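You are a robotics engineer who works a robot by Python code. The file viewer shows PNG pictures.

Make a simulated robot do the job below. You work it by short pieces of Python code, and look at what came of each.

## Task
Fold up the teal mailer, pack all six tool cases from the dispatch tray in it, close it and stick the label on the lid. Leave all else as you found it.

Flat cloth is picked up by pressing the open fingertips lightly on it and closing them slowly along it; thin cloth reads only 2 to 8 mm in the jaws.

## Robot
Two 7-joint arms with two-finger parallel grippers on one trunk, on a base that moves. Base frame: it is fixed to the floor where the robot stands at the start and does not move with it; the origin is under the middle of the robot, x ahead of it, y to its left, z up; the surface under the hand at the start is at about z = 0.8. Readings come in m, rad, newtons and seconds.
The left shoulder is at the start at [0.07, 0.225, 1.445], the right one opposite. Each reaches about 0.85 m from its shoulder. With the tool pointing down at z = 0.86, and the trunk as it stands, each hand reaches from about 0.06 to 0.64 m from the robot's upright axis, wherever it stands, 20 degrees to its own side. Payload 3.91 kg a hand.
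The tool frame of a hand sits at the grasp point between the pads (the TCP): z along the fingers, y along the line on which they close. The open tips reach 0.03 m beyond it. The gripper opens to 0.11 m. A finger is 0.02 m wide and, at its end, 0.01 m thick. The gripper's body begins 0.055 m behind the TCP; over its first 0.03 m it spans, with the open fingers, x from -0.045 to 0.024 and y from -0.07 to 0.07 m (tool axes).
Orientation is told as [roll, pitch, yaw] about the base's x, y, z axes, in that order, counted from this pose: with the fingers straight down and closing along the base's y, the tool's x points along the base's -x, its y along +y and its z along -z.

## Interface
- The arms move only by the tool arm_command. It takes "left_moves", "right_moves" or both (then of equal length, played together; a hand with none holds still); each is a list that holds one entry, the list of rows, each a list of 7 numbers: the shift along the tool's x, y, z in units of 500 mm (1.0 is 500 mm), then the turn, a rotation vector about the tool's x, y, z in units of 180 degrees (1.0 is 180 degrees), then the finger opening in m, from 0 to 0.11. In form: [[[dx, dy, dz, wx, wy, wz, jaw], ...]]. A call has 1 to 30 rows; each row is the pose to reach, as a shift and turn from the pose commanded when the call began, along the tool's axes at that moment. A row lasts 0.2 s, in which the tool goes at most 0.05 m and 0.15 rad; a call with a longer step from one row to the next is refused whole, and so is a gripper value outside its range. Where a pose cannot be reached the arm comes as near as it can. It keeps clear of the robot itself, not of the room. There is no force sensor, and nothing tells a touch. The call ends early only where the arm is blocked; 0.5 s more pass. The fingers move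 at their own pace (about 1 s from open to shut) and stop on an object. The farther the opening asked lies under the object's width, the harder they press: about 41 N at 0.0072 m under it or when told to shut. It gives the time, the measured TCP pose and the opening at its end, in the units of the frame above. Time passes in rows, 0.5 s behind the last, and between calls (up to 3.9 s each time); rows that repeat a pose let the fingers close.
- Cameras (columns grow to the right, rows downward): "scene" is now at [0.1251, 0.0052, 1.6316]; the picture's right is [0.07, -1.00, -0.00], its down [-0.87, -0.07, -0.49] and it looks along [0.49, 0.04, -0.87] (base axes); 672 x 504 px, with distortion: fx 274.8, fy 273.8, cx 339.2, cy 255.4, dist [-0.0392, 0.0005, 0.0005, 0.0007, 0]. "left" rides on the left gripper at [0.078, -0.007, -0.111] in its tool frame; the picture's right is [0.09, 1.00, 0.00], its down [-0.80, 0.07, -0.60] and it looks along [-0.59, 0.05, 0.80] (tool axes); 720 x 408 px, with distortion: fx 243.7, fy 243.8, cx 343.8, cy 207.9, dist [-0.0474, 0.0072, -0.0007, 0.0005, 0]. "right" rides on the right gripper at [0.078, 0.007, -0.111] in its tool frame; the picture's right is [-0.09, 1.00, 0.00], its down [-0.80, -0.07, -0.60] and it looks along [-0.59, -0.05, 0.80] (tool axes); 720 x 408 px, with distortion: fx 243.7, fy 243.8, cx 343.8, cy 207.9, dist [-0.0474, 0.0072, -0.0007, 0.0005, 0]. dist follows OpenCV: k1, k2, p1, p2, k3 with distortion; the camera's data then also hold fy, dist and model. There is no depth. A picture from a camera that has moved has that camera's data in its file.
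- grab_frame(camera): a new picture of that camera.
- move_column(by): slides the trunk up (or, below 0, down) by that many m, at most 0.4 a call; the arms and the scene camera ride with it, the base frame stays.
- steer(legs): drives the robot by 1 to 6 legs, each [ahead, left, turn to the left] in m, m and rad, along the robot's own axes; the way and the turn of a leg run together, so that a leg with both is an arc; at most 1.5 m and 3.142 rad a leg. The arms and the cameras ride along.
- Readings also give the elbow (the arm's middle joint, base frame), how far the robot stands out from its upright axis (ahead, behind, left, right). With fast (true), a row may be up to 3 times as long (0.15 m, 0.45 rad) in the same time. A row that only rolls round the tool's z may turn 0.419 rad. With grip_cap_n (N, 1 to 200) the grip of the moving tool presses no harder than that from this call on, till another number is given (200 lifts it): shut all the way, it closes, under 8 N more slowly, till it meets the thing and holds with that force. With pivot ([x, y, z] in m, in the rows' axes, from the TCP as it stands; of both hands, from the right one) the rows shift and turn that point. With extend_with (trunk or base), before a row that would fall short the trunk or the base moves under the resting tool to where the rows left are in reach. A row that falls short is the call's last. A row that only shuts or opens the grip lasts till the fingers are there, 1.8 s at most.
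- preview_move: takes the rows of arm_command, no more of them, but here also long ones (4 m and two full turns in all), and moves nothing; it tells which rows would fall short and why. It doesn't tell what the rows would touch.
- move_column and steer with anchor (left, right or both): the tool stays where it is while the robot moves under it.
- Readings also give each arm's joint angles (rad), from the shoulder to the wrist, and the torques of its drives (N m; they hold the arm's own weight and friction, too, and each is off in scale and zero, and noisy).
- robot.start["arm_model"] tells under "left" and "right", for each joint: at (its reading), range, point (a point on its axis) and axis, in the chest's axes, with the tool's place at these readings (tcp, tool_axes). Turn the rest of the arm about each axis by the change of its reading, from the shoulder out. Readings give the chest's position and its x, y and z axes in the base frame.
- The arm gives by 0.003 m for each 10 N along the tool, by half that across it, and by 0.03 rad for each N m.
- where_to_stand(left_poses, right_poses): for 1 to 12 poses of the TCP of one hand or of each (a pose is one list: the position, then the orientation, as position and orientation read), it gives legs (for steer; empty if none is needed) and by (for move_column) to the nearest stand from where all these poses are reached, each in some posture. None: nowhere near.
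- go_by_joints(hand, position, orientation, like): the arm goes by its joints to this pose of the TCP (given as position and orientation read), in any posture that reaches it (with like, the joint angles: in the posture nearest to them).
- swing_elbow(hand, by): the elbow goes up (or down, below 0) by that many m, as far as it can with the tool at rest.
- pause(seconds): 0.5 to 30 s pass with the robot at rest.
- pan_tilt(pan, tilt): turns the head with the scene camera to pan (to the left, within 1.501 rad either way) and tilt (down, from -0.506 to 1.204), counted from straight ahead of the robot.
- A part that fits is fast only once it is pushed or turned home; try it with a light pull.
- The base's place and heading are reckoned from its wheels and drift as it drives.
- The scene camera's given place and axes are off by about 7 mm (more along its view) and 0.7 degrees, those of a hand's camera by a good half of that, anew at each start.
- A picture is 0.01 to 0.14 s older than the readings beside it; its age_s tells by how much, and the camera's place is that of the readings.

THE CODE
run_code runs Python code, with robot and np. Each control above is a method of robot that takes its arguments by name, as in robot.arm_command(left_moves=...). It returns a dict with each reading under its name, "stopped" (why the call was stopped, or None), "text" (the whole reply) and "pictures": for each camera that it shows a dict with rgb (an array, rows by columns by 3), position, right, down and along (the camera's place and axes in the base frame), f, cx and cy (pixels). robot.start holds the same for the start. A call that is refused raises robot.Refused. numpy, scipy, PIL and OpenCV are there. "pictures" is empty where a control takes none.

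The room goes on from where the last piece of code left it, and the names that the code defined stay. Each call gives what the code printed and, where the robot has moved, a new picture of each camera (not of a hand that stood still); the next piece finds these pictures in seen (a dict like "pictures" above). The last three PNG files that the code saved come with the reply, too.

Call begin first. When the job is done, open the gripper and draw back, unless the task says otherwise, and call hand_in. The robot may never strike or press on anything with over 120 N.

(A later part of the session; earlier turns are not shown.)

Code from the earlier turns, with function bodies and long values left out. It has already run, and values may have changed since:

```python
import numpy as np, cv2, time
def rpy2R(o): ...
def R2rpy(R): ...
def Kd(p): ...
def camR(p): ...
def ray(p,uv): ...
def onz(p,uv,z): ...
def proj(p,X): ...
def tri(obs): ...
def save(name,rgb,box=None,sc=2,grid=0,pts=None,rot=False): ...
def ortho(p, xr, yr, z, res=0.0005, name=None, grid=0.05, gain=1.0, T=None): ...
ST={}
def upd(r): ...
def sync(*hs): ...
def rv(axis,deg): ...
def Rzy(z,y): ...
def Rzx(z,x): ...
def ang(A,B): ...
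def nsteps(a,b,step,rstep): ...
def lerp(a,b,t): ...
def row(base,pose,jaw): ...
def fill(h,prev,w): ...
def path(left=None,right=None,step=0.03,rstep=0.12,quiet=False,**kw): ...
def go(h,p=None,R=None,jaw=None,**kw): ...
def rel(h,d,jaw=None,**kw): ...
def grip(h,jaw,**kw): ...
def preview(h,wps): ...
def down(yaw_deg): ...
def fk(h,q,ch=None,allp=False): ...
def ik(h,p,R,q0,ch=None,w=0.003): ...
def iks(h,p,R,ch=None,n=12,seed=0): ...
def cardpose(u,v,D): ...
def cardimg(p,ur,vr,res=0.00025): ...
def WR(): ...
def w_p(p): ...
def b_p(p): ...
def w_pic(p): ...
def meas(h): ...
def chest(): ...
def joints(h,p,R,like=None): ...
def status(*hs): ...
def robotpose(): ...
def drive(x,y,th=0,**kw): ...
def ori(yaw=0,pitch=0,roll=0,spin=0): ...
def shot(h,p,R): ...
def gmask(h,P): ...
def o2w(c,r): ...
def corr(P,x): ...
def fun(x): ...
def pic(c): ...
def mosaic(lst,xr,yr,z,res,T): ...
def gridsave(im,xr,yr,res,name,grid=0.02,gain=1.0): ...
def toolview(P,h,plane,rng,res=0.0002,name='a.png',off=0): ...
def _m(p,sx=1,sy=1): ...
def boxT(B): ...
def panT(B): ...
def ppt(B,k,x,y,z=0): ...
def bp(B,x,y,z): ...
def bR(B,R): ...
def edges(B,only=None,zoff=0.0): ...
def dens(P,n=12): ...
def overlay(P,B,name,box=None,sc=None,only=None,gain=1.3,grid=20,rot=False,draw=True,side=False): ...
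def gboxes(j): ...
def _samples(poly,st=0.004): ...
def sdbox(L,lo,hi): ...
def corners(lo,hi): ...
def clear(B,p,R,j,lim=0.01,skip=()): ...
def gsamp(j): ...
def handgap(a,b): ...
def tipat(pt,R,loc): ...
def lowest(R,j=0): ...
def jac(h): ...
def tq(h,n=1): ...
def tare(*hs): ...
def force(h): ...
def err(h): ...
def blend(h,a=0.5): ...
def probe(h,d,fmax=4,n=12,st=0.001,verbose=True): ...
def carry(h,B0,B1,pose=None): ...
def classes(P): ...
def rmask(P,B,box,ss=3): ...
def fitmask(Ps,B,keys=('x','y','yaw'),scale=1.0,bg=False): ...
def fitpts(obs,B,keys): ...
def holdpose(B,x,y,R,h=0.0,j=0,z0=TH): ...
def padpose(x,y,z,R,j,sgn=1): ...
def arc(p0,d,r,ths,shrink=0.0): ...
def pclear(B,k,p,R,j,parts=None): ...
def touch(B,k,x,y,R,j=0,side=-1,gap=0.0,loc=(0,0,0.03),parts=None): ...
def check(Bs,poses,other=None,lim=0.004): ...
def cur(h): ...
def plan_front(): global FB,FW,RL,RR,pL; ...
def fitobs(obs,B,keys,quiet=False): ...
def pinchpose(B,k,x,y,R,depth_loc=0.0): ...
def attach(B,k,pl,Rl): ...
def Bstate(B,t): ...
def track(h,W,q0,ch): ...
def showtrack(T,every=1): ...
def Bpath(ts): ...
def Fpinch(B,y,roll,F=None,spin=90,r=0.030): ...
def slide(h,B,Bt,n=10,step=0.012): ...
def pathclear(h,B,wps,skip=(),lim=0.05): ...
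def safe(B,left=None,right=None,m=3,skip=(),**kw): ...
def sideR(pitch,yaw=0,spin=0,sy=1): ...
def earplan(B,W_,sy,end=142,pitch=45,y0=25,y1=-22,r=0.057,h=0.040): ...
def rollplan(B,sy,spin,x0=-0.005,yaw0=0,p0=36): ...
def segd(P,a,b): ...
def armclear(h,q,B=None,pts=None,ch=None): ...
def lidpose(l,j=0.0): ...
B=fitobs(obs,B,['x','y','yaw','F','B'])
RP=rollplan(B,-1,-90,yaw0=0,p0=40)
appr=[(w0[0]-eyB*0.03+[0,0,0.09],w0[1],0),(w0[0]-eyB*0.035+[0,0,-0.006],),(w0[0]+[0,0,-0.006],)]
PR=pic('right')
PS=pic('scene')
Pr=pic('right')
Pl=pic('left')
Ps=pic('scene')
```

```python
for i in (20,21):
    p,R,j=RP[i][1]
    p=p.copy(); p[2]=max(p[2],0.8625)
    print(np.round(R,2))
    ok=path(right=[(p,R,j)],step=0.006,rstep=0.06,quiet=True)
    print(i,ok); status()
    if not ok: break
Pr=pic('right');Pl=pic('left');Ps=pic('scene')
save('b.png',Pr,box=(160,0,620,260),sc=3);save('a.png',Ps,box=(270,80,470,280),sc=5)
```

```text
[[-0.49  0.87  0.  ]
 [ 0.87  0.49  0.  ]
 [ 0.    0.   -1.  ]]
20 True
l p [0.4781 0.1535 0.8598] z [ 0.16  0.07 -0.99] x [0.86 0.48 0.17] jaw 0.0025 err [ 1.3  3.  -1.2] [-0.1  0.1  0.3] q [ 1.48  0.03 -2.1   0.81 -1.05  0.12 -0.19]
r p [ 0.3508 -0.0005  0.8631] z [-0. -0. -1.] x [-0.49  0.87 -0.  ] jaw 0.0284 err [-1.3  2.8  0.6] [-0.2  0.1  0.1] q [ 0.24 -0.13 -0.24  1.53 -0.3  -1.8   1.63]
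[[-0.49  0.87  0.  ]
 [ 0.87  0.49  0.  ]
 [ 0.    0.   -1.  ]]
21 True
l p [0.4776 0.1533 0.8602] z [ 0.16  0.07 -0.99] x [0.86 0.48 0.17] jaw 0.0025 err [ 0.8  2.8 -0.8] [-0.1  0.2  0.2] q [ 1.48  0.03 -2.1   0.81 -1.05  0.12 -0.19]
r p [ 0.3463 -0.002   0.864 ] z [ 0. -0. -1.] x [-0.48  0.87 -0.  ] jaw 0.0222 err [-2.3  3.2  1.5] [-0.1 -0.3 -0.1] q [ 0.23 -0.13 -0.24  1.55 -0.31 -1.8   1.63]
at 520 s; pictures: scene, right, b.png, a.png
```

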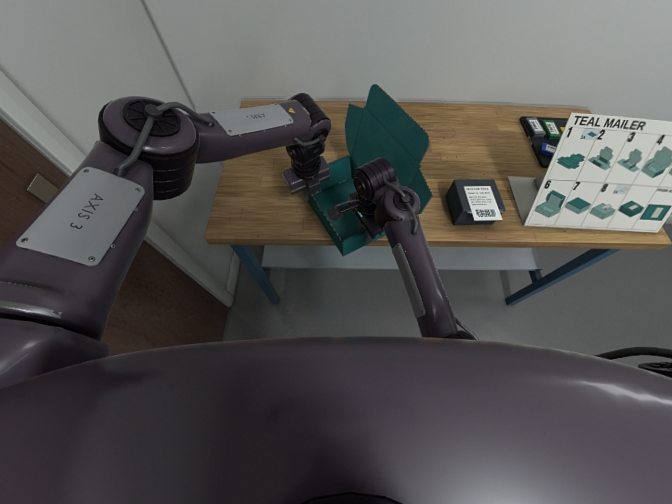

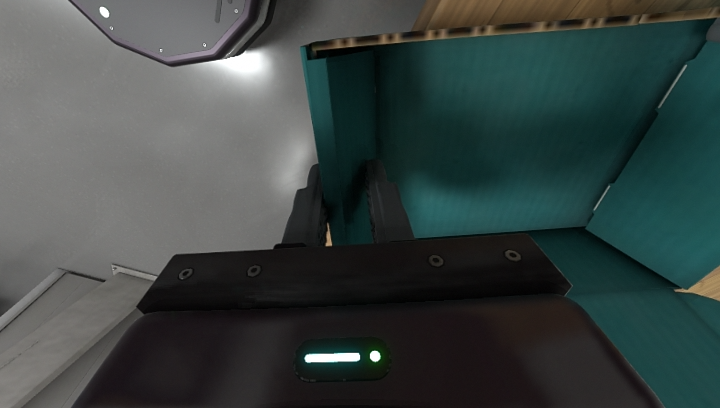

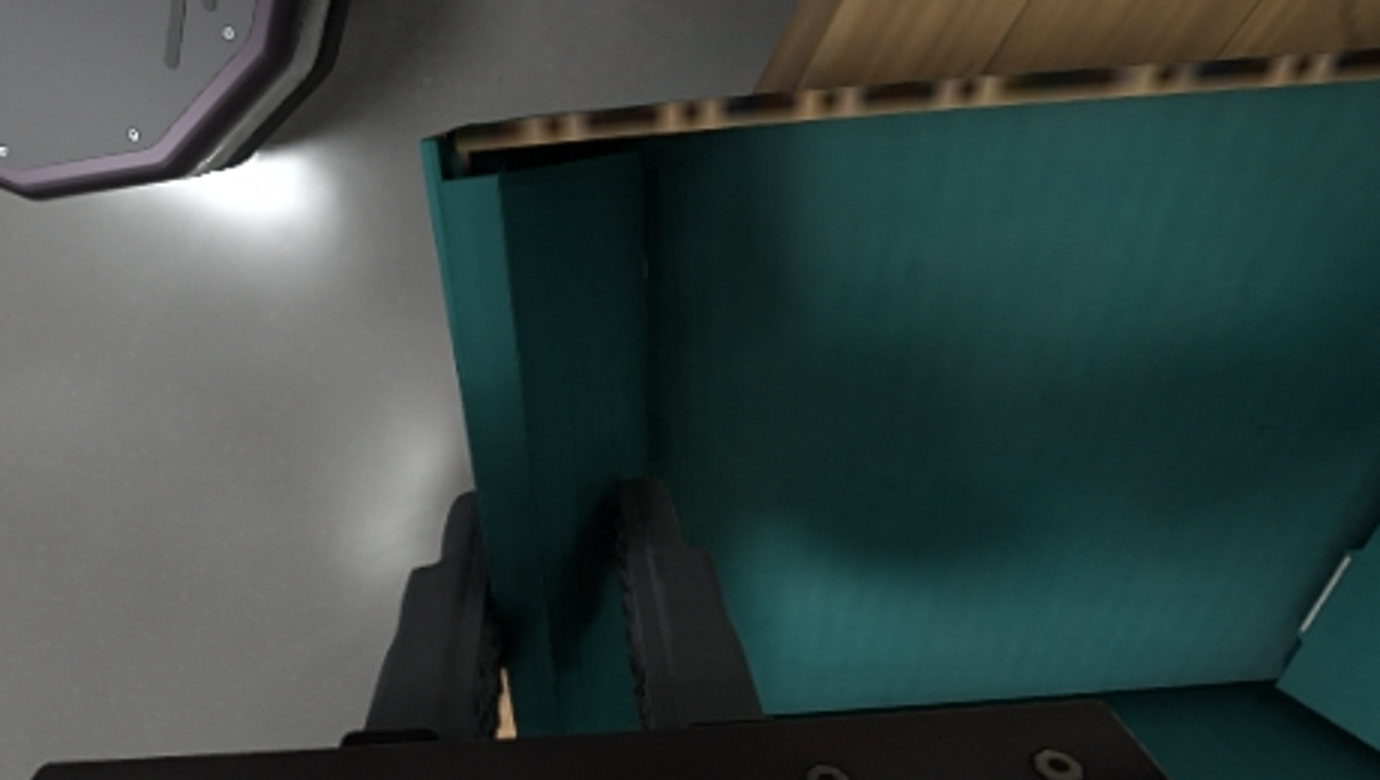

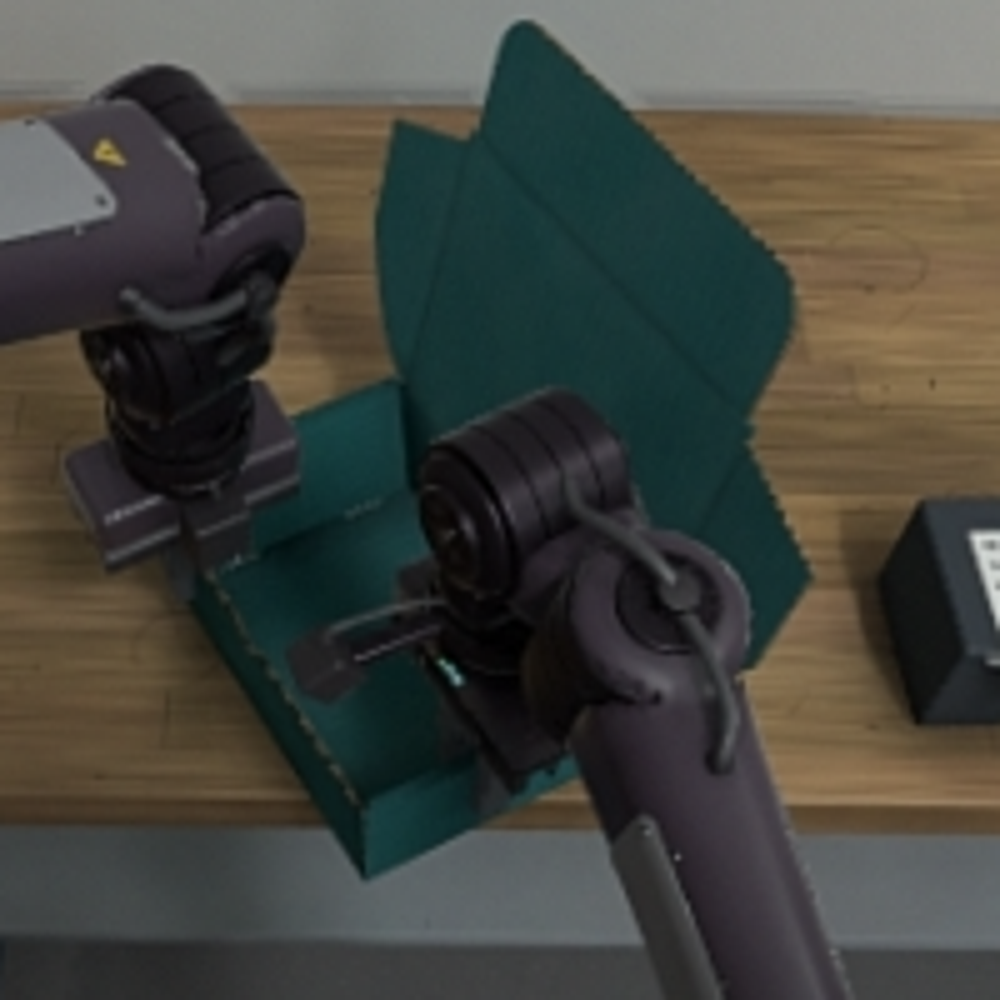

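```python
p21,R21,_=RP[21][1]; p22,R22,_=RP[22][1]
p=(p21+p22)/2; p[2]=0.865
ok=path(right=[(p,R22,0.0)],step=0.003,quiet=True); status()
p=p22.copy(); p[2]=0.867
ok=path(right=[(p,R22,0.0)],step=0.002,quiet=True); status()
Pr=pic('right');Ps=pic('scene')
save('b.png',Pr,box=(160,0,620,260),sc=3)
```

```text
l p [0.4775 0.1529 0.8606] z [ 0.15  0.06 -0.99] x [0.87 0.47 0.16] jaw 0.0025 err [ 0.7  2.3 -0.4] [-0.5  0.6  0.1] q [ 1.48  0.03 -2.1   0.81 -1.05  0.12 -0.19]
r p [ 0.346  -0.004   0.8656] z [ 0.02  0.   -1.  ] x [-0.48  0.88 -0.  ] jaw 0.0193 err [-0.9  2.1  0.6] [ 0.2 -1.  -0.2] q [ 0.21 -0.12 -0.24  1.57 -0.31 -1.8   1.63]
l p [0.4777 0.1511 0.8603] z [ 0.15  0.06 -0.99] x [0.87 0.48 0.16] jaw 0.0025 err [ 0.9  0.6 -0.7] [-0.5  0.8  0.2] q [ 1.48  0.03 -2.1   0.8  -1.05  0.13 -0.2 ]
r p [ 0.3439 -0.0037  0.8672] z [ 0.02  0.   -1.  ] x [-0.48  0.88 -0.  ] jaw 0.0182 err [-1.2  3.5  0.2] [ 0.2 -1.  -0.2] q [ 0.21 -0.12 -0.24  1.58 -0.31 -1.8   1.63]
at 521 s; pictures: scene, right, b.png
```

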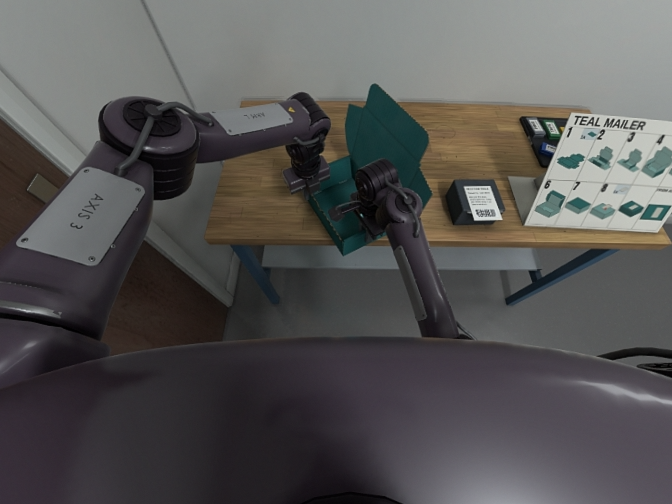

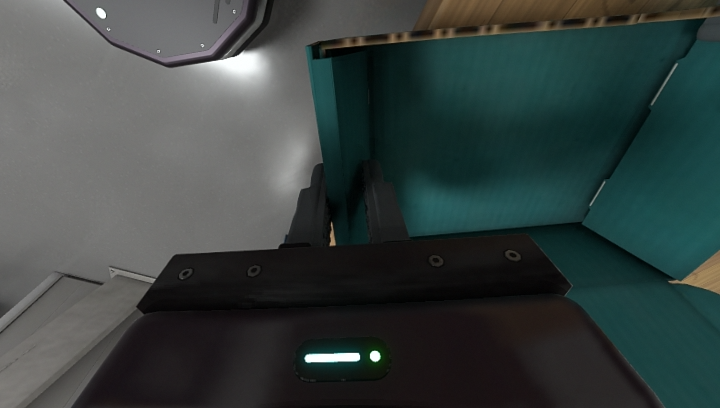

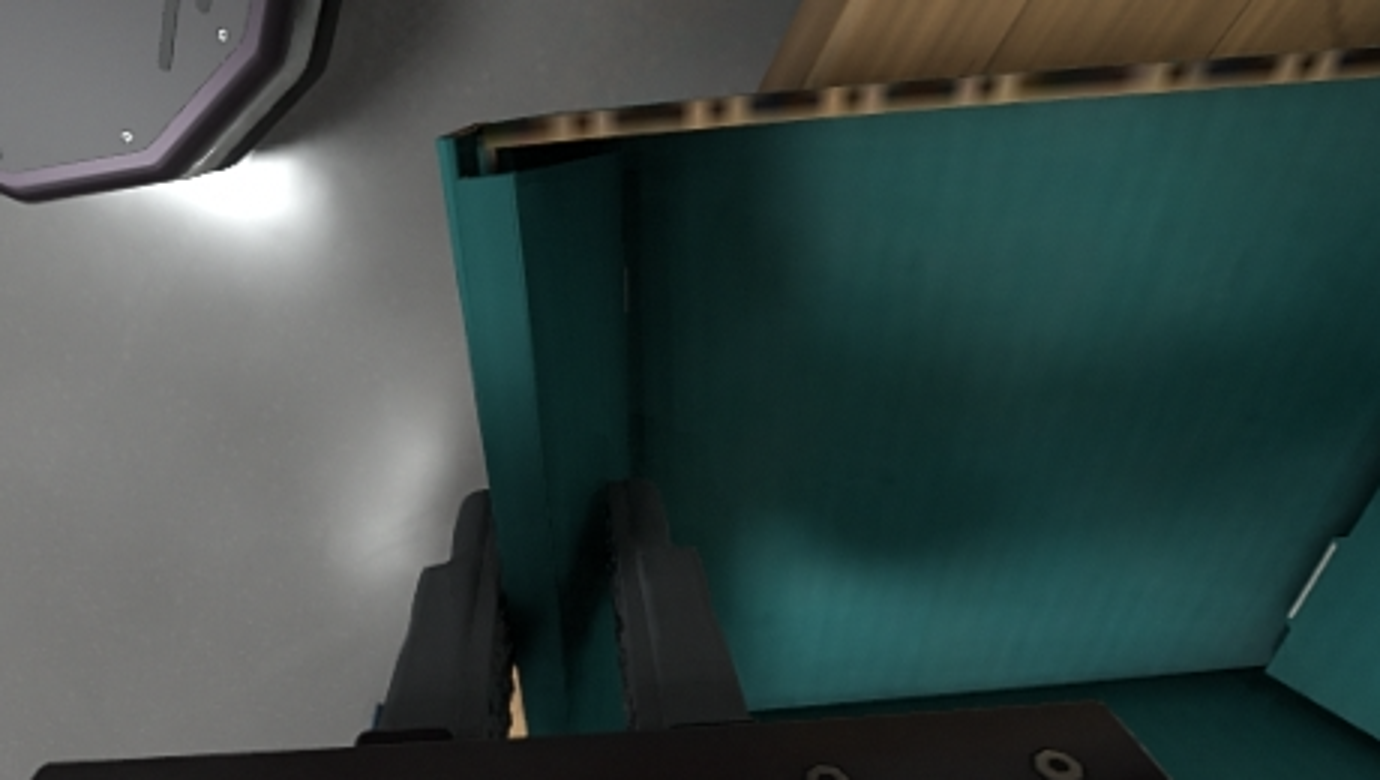

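```python
p=cur('right')[0].copy()
for dz,pit in [(0.002,2.5),(0.002,0),(0.001,2.5),(0.001,0)]:
    p=p+np.array([0,0,dz])
    R=bR(B,sideR(pit,0,-90,-1))
    ok=path(right=[(p,R,0.0)],step=0.002,rstep=0.03,quiet=True); status()
    if not ok: break
Pr=pic('right');Ps=pic('scene')
save('b.png',Pr,box=(160,0,620,260),sc=3)
```

```text
l p [0.4852 0.1495 0.8646] z [ 0.18  0.05 -0.98] x [0.88 0.45 0.18] jaw 0.0032 err [ 8.4 -1.   3.6] [-1.  -1.1 -1.8] q [ 1.48  0.04 -2.1   0.82 -1.02  0.12 -0.22]
r p [ 0.3364 -0.0015  0.8665] z [ 0.02 -0.02 -1.  ] x [ 0.38  0.93 -0.01] jaw 0.0306 err [-8.7  5.6 -2.5] [-0.3  1.2  9.7] q [ 0.22 -0.03 -0.43  1.61  0.13 -1.81  2.26]
l p [0.486  0.1514 0.8633] z [ 0.17  0.05 -0.98] x [0.88 0.45 0.17] jaw 0.0032 err [9.2 0.9 2.3] [-0.7 -0.2 -1.6] q [ 1.48  0.03 -2.11  0.79 -1.04  0.14 -0.23]
r p [ 0.3369 -0.001   0.8688] z [-0.   -0.01 -1.  ] x [ 0.38  0.92 -0.01] jaw 0.0308 err [-8.3  6.1 -2.2] [-0.7  0.2  9.4] q [ 0.22 -0.05 -0.41  1.6   0.13 -1.83  2.25]
l p [0.4849 0.1492 0.8638] z [ 0.17  0.05 -0.98] x [0.88 0.45 0.18] jaw 0.0032 err [ 8.1 -1.3  2.8] [-1.  -0.7 -1.9] q [ 1.48  0.04 -2.1   0.82 -1.02  0.12 -0.22]
r p [ 0.3356 -0.0018  0.8672] z [ 0.01 -0.02 -1.  ] x [ 0.39  0.92 -0.02] jaw 0.0312 err [-9.6  5.3 -4.8] [-0.2  1.7  8.8] q [ 0.22 -0.03 -0.43  1.61  0.14 -1.82  2.27]
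l p [0.4846 0.1505 0.866 ] z [ 0.17  0.05 -0.98] x [0.88 0.45 0.17] jaw 0.0033 err [ 7.8 -0.   5. ] [-0.8 -0.2 -1.7] q [ 1.48  0.03 -2.11  0.79 -1.04  0.14 -0.23]
r p [ 0.3385 -0.0026  0.8706] z [-0.01 -0.02 -1.  ] x [ 0.39  0.92 -0.02] jaw 0.0316 err [-6.7  4.5 -2.4] [-0.9  0.5  8.9] q [ 0.23 -0.04 -0.41  1.6   0.14 -1.84  2.25]
at 531 s; pictures: scene, right, left, b.png
```

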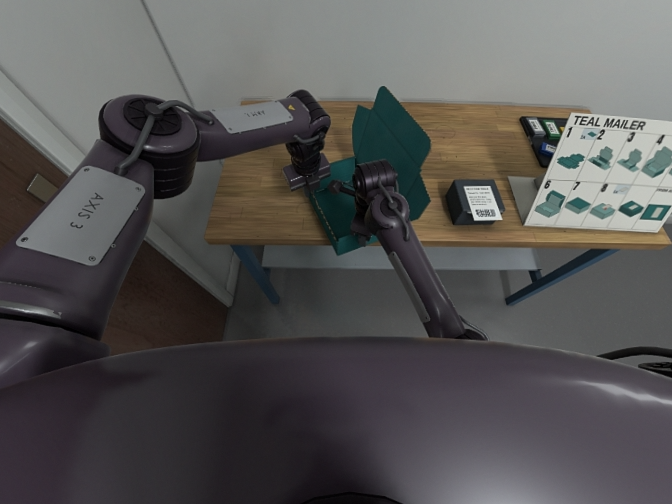

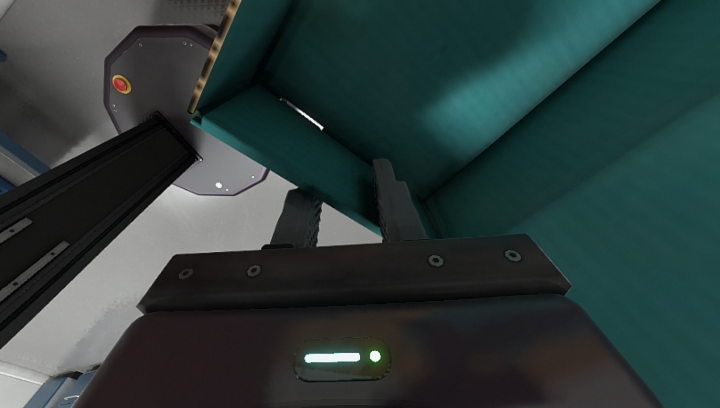

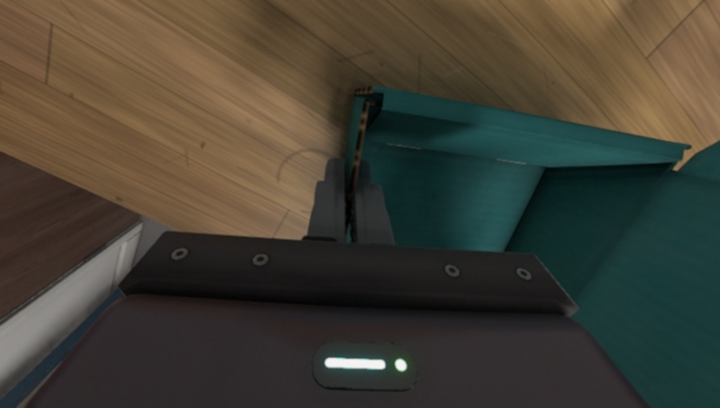

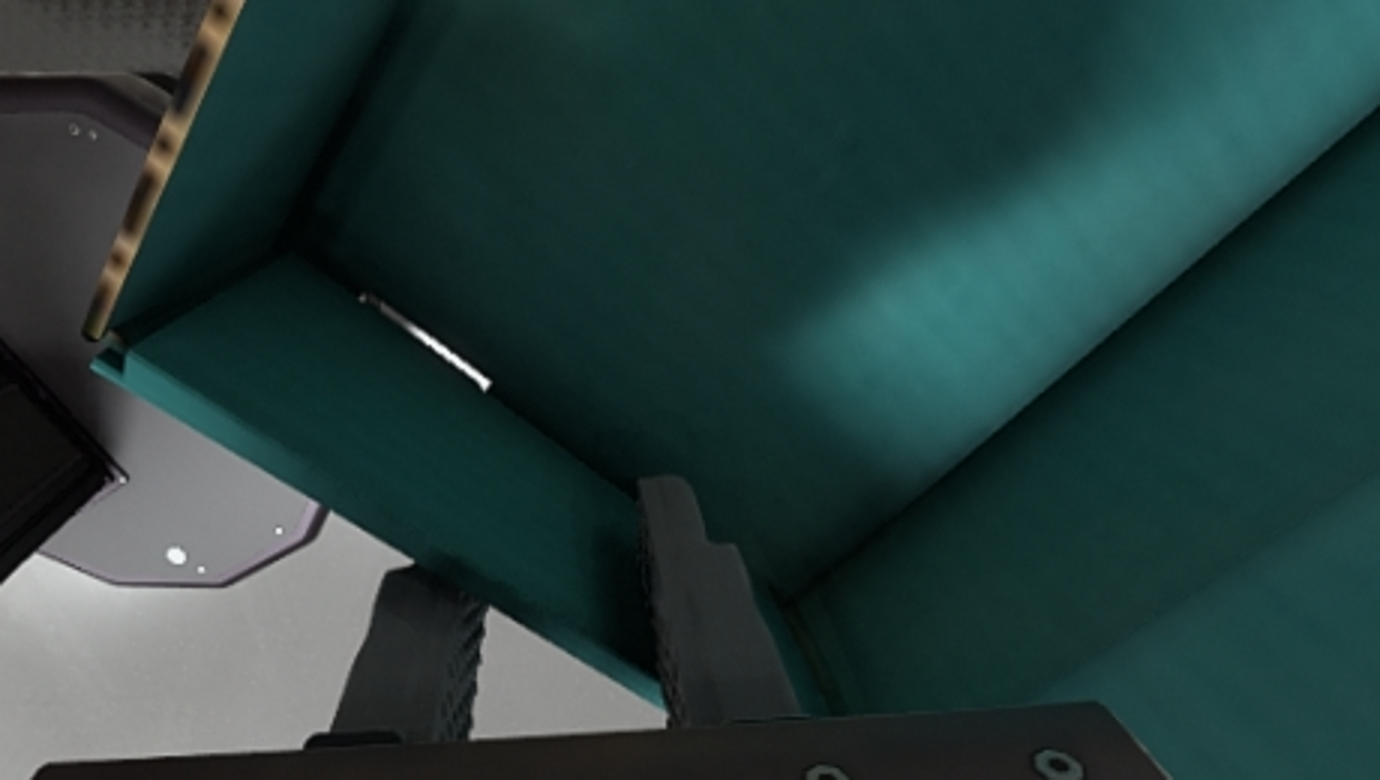

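```python
print(np.round(sideR(0,0,-90,-1),2)); print(np.round(R22,2))
p=p22.copy(); p[2]=0.870
ok=path(right=[(p,R22,0.0)],step=0.002,rstep=0.04,quiet=True); status()
Pr=pic('right');Ps=pic('scene');Pl=pic('left')
save('b.png',Pr,box=(160,0,620,260),sc=3);save('a.png',Ps,box=(270,80,470,280),sc=5);save('c.png',Pl)
```

```text
[[-0.49  0.87  0.  ]
 [ 0.87  0.49  0.  ]
 [ 0.    0.   -1.  ]]
[[-0.49  0.87  0.  ]
 [ 0.87  0.49  0.  ]
 [ 0.    0.   -1.  ]]
l p [0.4795 0.153  0.8617] z [ 0.17  0.06 -0.98] x [0.86 0.48 0.17] jaw 0.0023 err [2.7 2.5 0.7] [-0.6 -0.4  0.1] q [ 1.48  0.04 -2.1   0.83 -1.04  0.11 -0.19]
r p [ 0.3449 -0.0071  0.8692] z [-0.01 -0.01 -1.  ] x [-0.48  0.88  0.  ] jaw 0.0082 err [-0.3  0.1 -0.8] [-0.4  0.7 -0.5] q [ 0.22 -0.12 -0.26  1.57 -0.22 -1.83  1.57]
at 537 s; pictures: scene, right, left, b.png, a.png, c.png
```

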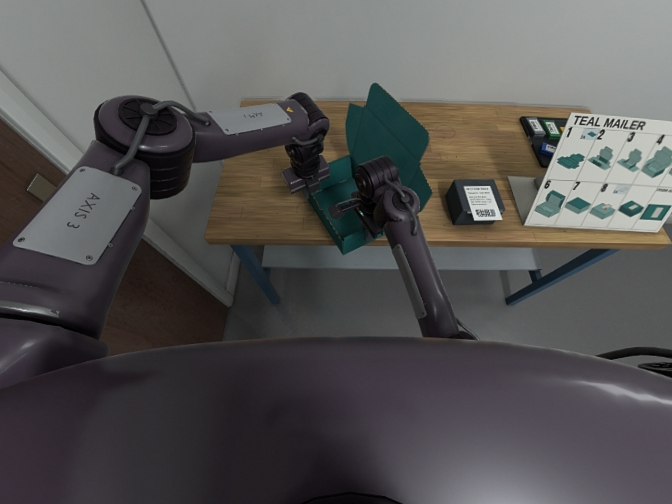

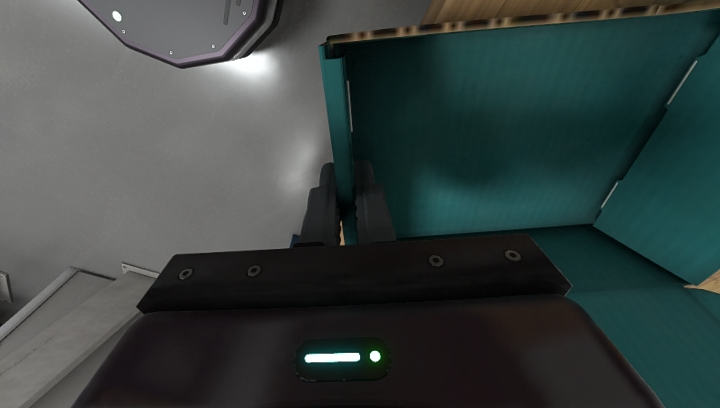

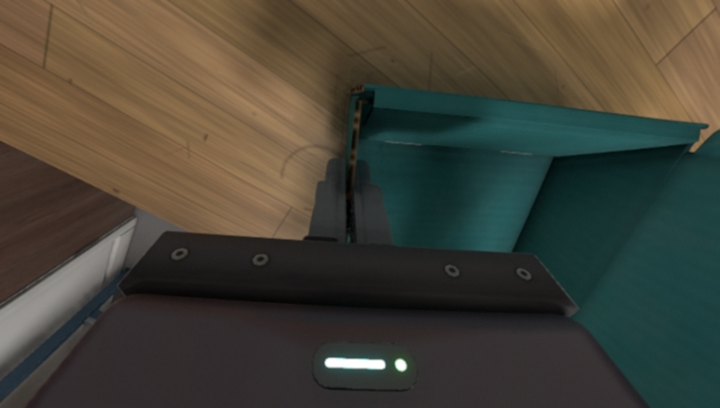

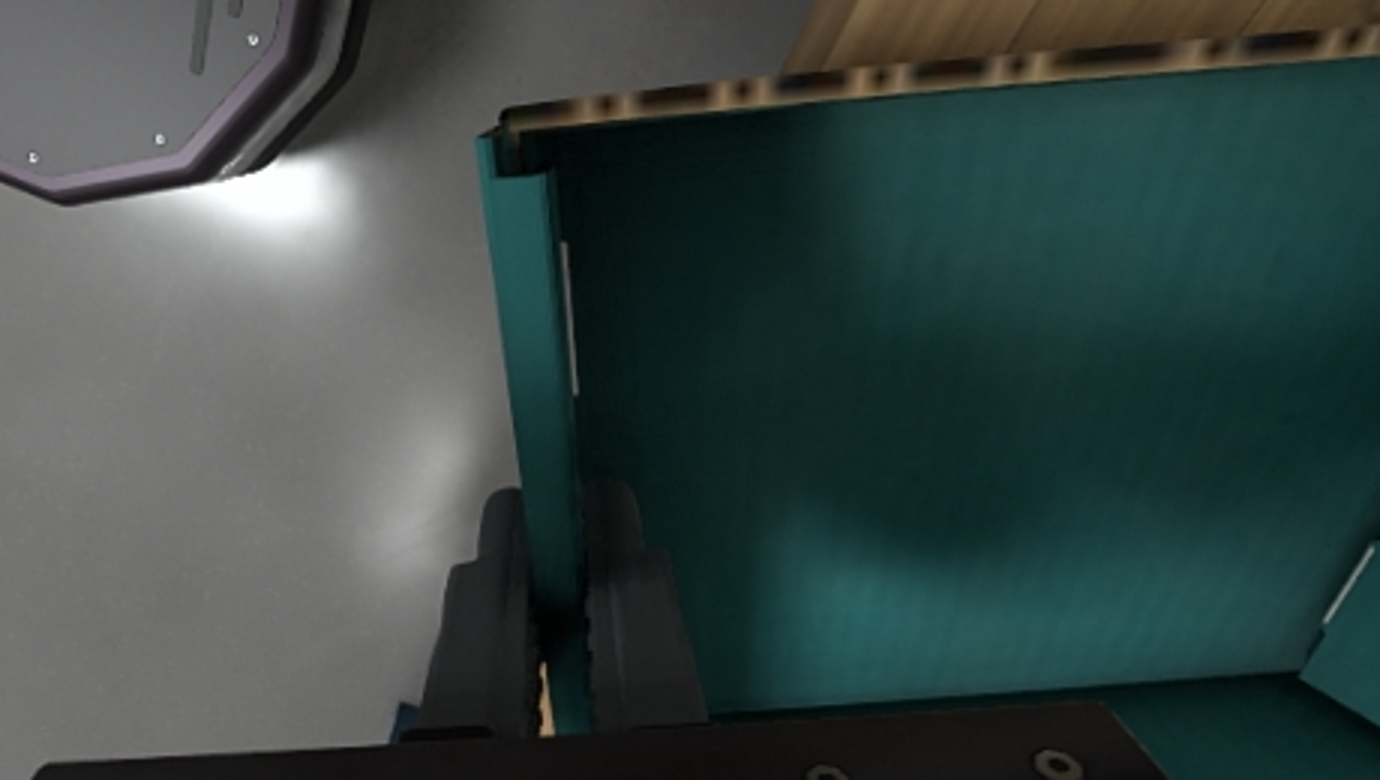

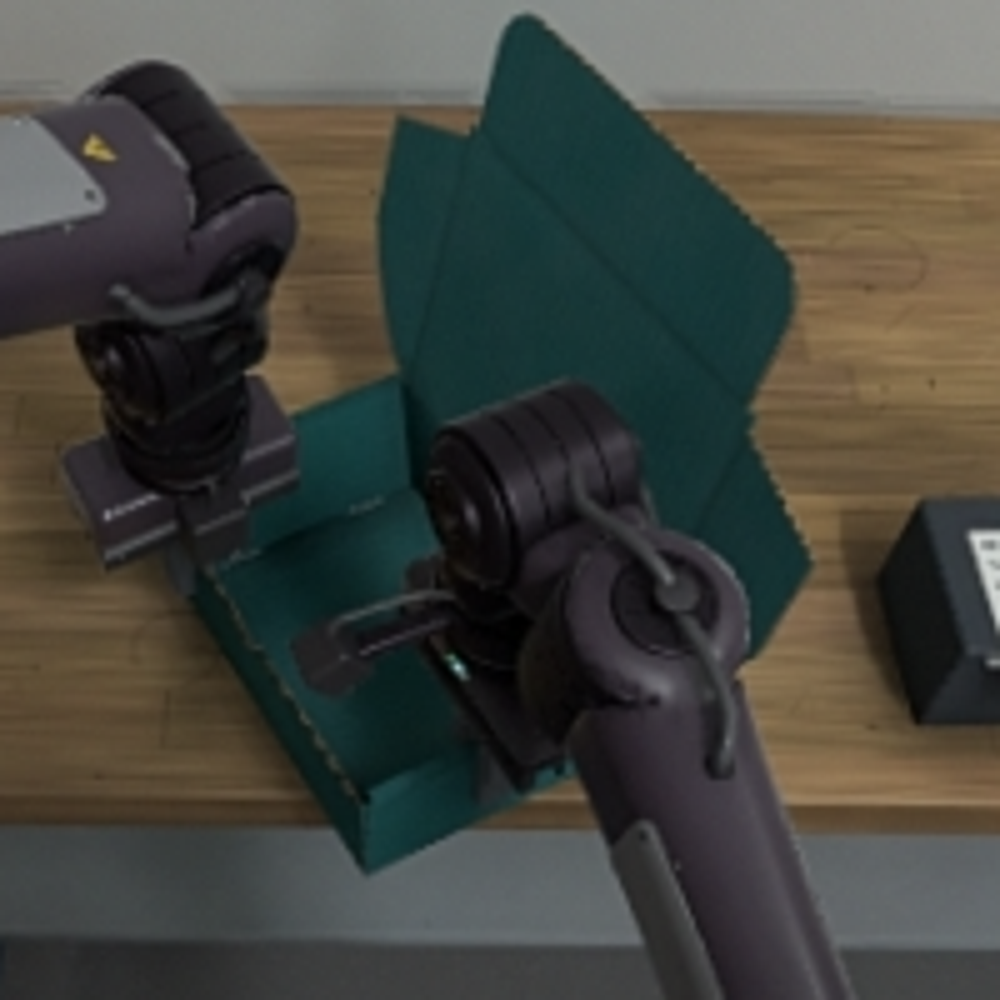

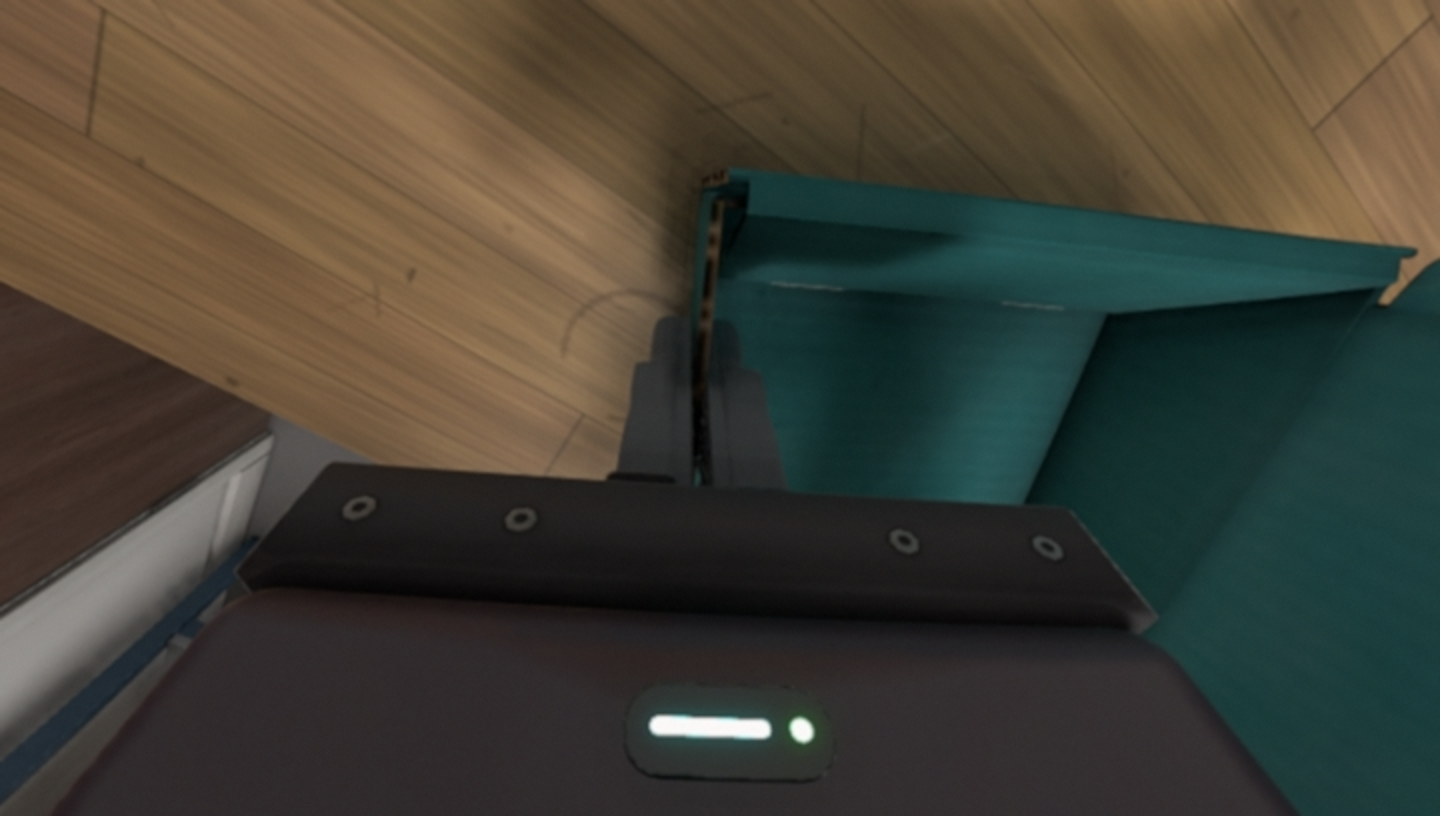

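```python
p=p22.copy(); p[2]=0.866
path(right=[(p,sideR(-1.5,0,-90,-1),0.0)],step=0.002,rstep=0.02,quiet=True); status()
p[2]=0.8635
path(right=[(p,sideR(-2.5,0,-90,-1),0.0)],step=0.002,rstep=0.02,quiet=True); status()
Pr=pic('right');save('a.png',Pr,box=(260,0,460,200),sc=5)
path(right=[(p,sideR(-2.5,0,-90,-1),0.0)]*3,quiet=True,grip_cap_n=7); status()
p[2]=0.862
path(right=[(p,sideR(-2.0,0,-90,-1),0.0)]*2,step=0.001,quiet=True); status()
Pr=pic('right');save('b.png',Pr,box=(260,0,460,200),sc=5)
path(right=[(p,sideR(-1.0,0,-90,-1),0.017)]*3,quiet=True,grip_cap_n=200); status()
Pr=pic('right');save('c.png',Pr,box=(260,0,460,200),sc=5)
```

```text
l p [0.4794 0.1532 0.8612] z [ 0.17  0.06 -0.98] x [0.86 0.48 0.18] jaw 0.0023 err [2.6 2.7 0.2] [-0.4 -0.6  0.2] q [ 1.48  0.04 -2.1   0.83 -1.04  0.1  -0.18]
r p [ 0.3452 -0.0059  0.8675] z [-0.02 -0.01 -1.  ] x [-0.48  0.88 -0.  ] jaw 0.0082 err [0.1 1.2 1.5] [ 0.2 -0.4 -0.2] q [ 0.23 -0.11 -0.26  1.56 -0.22 -1.83  1.56]
l p [0.4791 0.1529 0.8606] z [ 0.18  0.06 -0.98] x [0.86 0.48 0.19] jaw 0.0023 err [ 2.3  2.4 -0.4] [-0.2 -1.1  0.2] q [ 1.48  0.04 -2.1   0.83 -1.03  0.09 -0.18]
r p [ 0.3443 -0.0049  0.8648] z [-0.01 -0.01 -1.  ] x [-0.48  0.88 -0.  ] jaw 0.0084 err [-0.8  2.2  1.3] [ 0.6 -1.4 -0.3] q [ 0.23 -0.11 -0.27  1.56 -0.21 -1.83  1.56]
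l p [0.479  0.1529 0.8601] z [ 0.18  0.07 -0.98] x [0.86 0.48 0.19] jaw 0.0023 err [ 2.2  2.4 -0.9] [-0.  -1.   0.3] q [ 1.48  0.04 -2.1   0.83 -1.04  0.1  -0.18]
r p [ 0.3445 -0.0046  0.8643] z [-0.03 -0.02 -1.  ] x [-0.48  0.88 -0.01] jaw 0.0095 err [-0.6  2.5  0.8] [-0.2 -0.5 -0.2] q [ 0.24 -0.11 -0.27  1.54 -0.21 -1.84  1.57]
l p [0.479  0.153  0.8601] z [ 0.17  0.07 -0.98] x [0.86 0.48 0.18] jaw 0.0023 err [ 2.2  2.5 -0.9] [-0.1 -0.8  0.2] q [ 1.48  0.04 -2.1   0.82 -1.04  0.1  -0.18]
r p [ 0.3443 -0.0062  0.866 ] z [-0.03 -0.02 -1.  ] x [-0.48  0.88 -0.01] jaw 0.0094 err [-0.9  0.9  4. ] [-0.2 -0.3 -0.1] q [ 0.24 -0.11 -0.27  1.54 -0.21 -1.84  1.57]
l p [0.4778 0.1514 0.8599] z [ 0.17  0.07 -0.98] x [0.86 0.47 0.18] jaw 0.0023 err [ 1.   0.9 -1.1] [ 0.  -0.5  0. ] q [ 1.48  0.04 -2.1   0.83 -1.04  0.1  -0.18]
r p [ 0.3449 -0.0037  0.8622] z [-0.02 -0.01 -1.  ] x [-0.48  0.88 -0.  ] jaw 0.0175 err [-0.2  3.4  0.2] [-0.1  0.  -0.2] q [ 0.23 -0.11 -0.27  1.55 -0.21 -1.82  1.57]
at 540 s; pictures: scene, right, a.png, b.png, c.png
```

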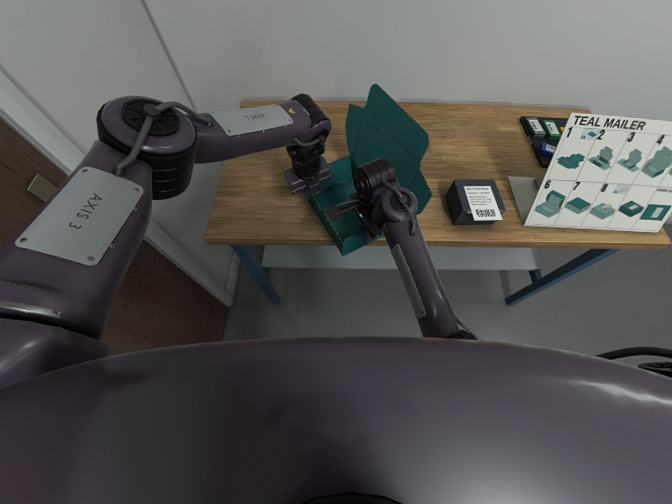

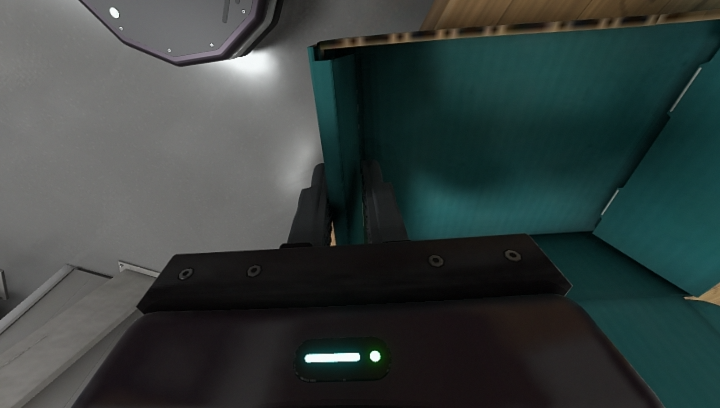

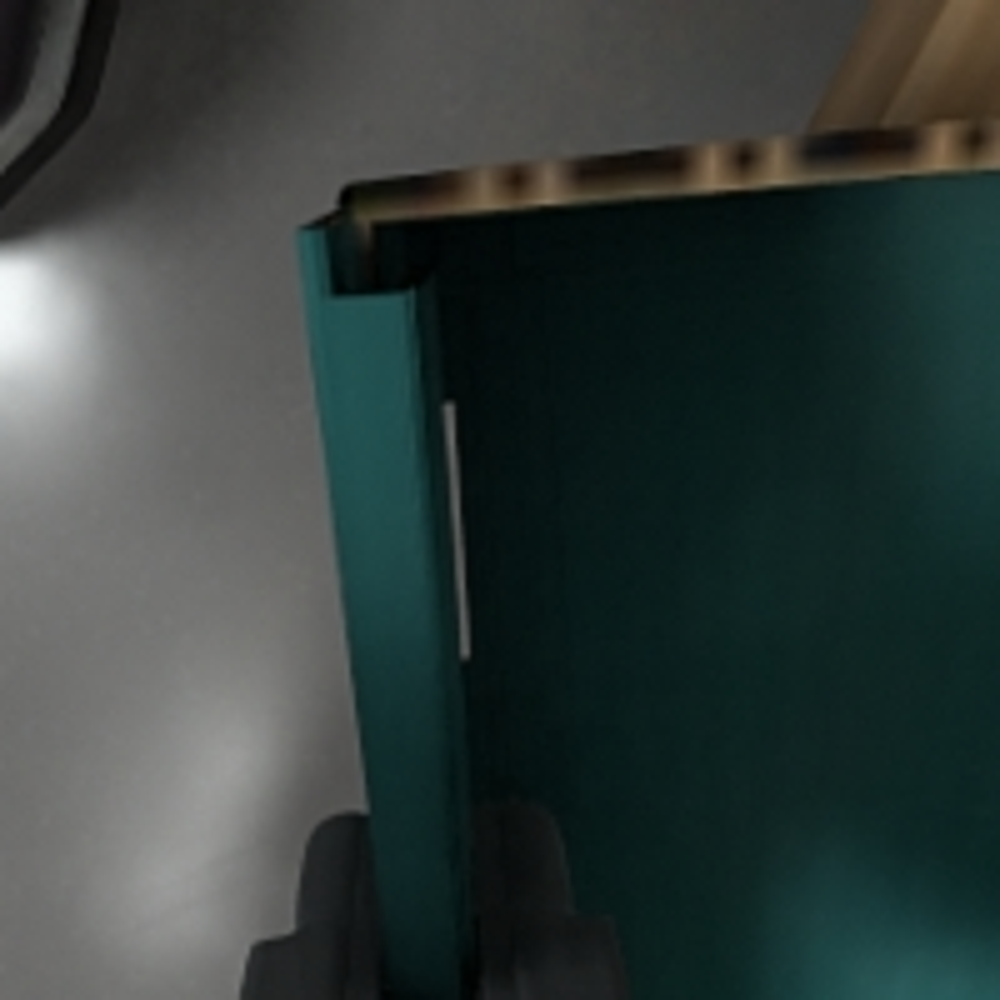

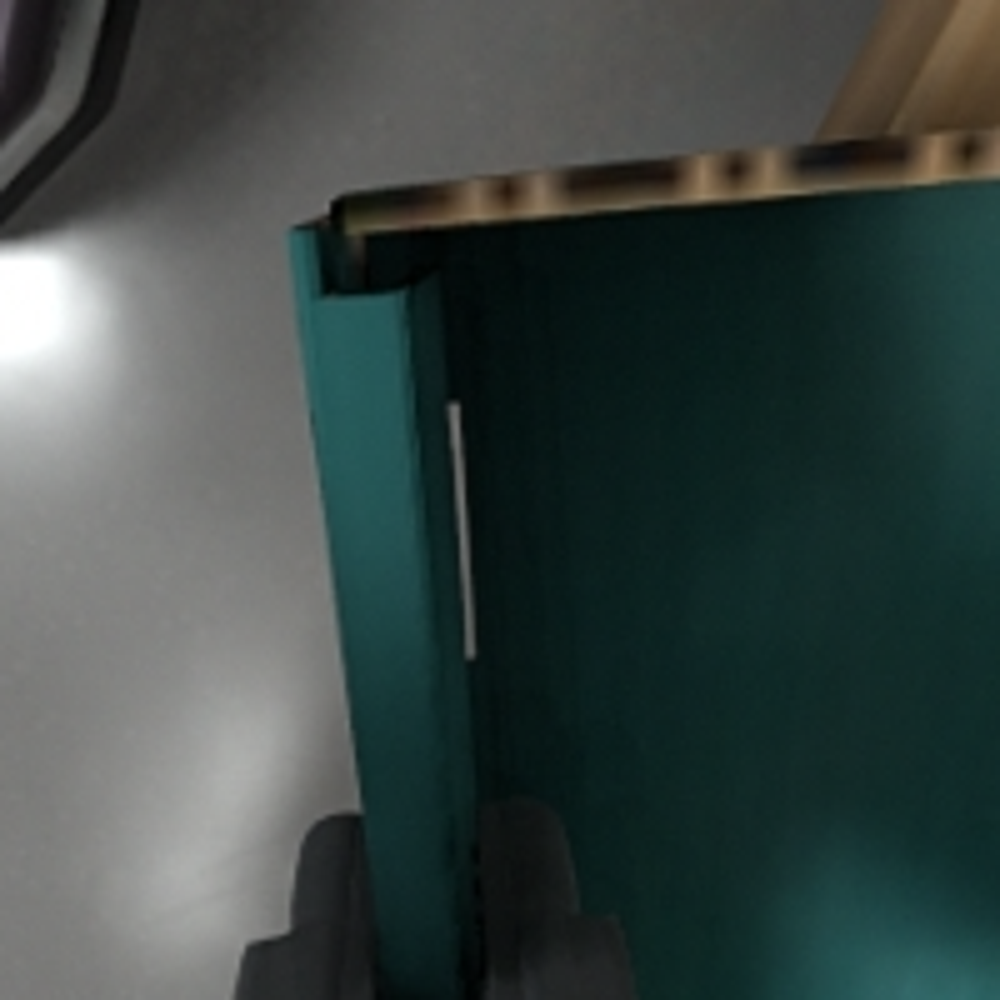

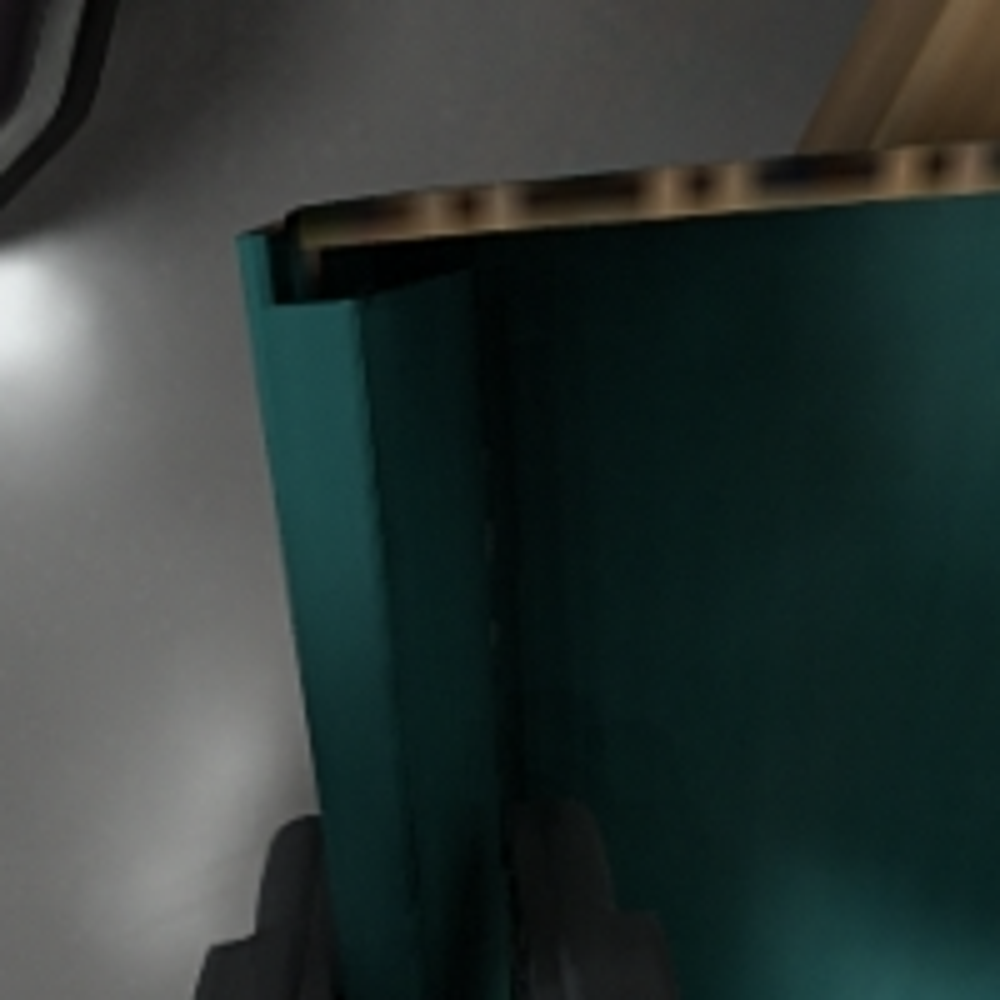

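```python
p=p22.copy(); p[2]=0.864
path(right=[(p,sideR(0,0,-90,-1),0.0)]*3,step=0.002,rstep=0.02,quiet=True); status()
Pr=pic('right');Ps=pic('scene');Pl=pic('left')
B.update(SR=90,spR=90,IR=90)
save('a.png',Pr,box=(260,0,460,200),sc=5)
```

```text
l p [0.4789 0.1536 0.8622] z [ 0.16  0.07 -0.98] x [0.86 0.48 0.18] jaw 0.0023 err [2.1 3.1 1.2] [ 0.1 -0.1  0.4] q [ 1.48  0.04 -2.1   0.82 -1.05  0.11 -0.18]
r p [ 0.3442 -0.0048  0.8634] z [-0.01 -0.01 -1.  ] x [-0.48  0.88 -0.  ] jaw 0.0082 err [-0.9  2.3 -0.6] [-0.4  0.4 -0.2] q [ 0.22 -0.11 -0.27  1.57 -0.21 -1.82  1.56]
at 541 s; pictures: scene, right, a.png
```

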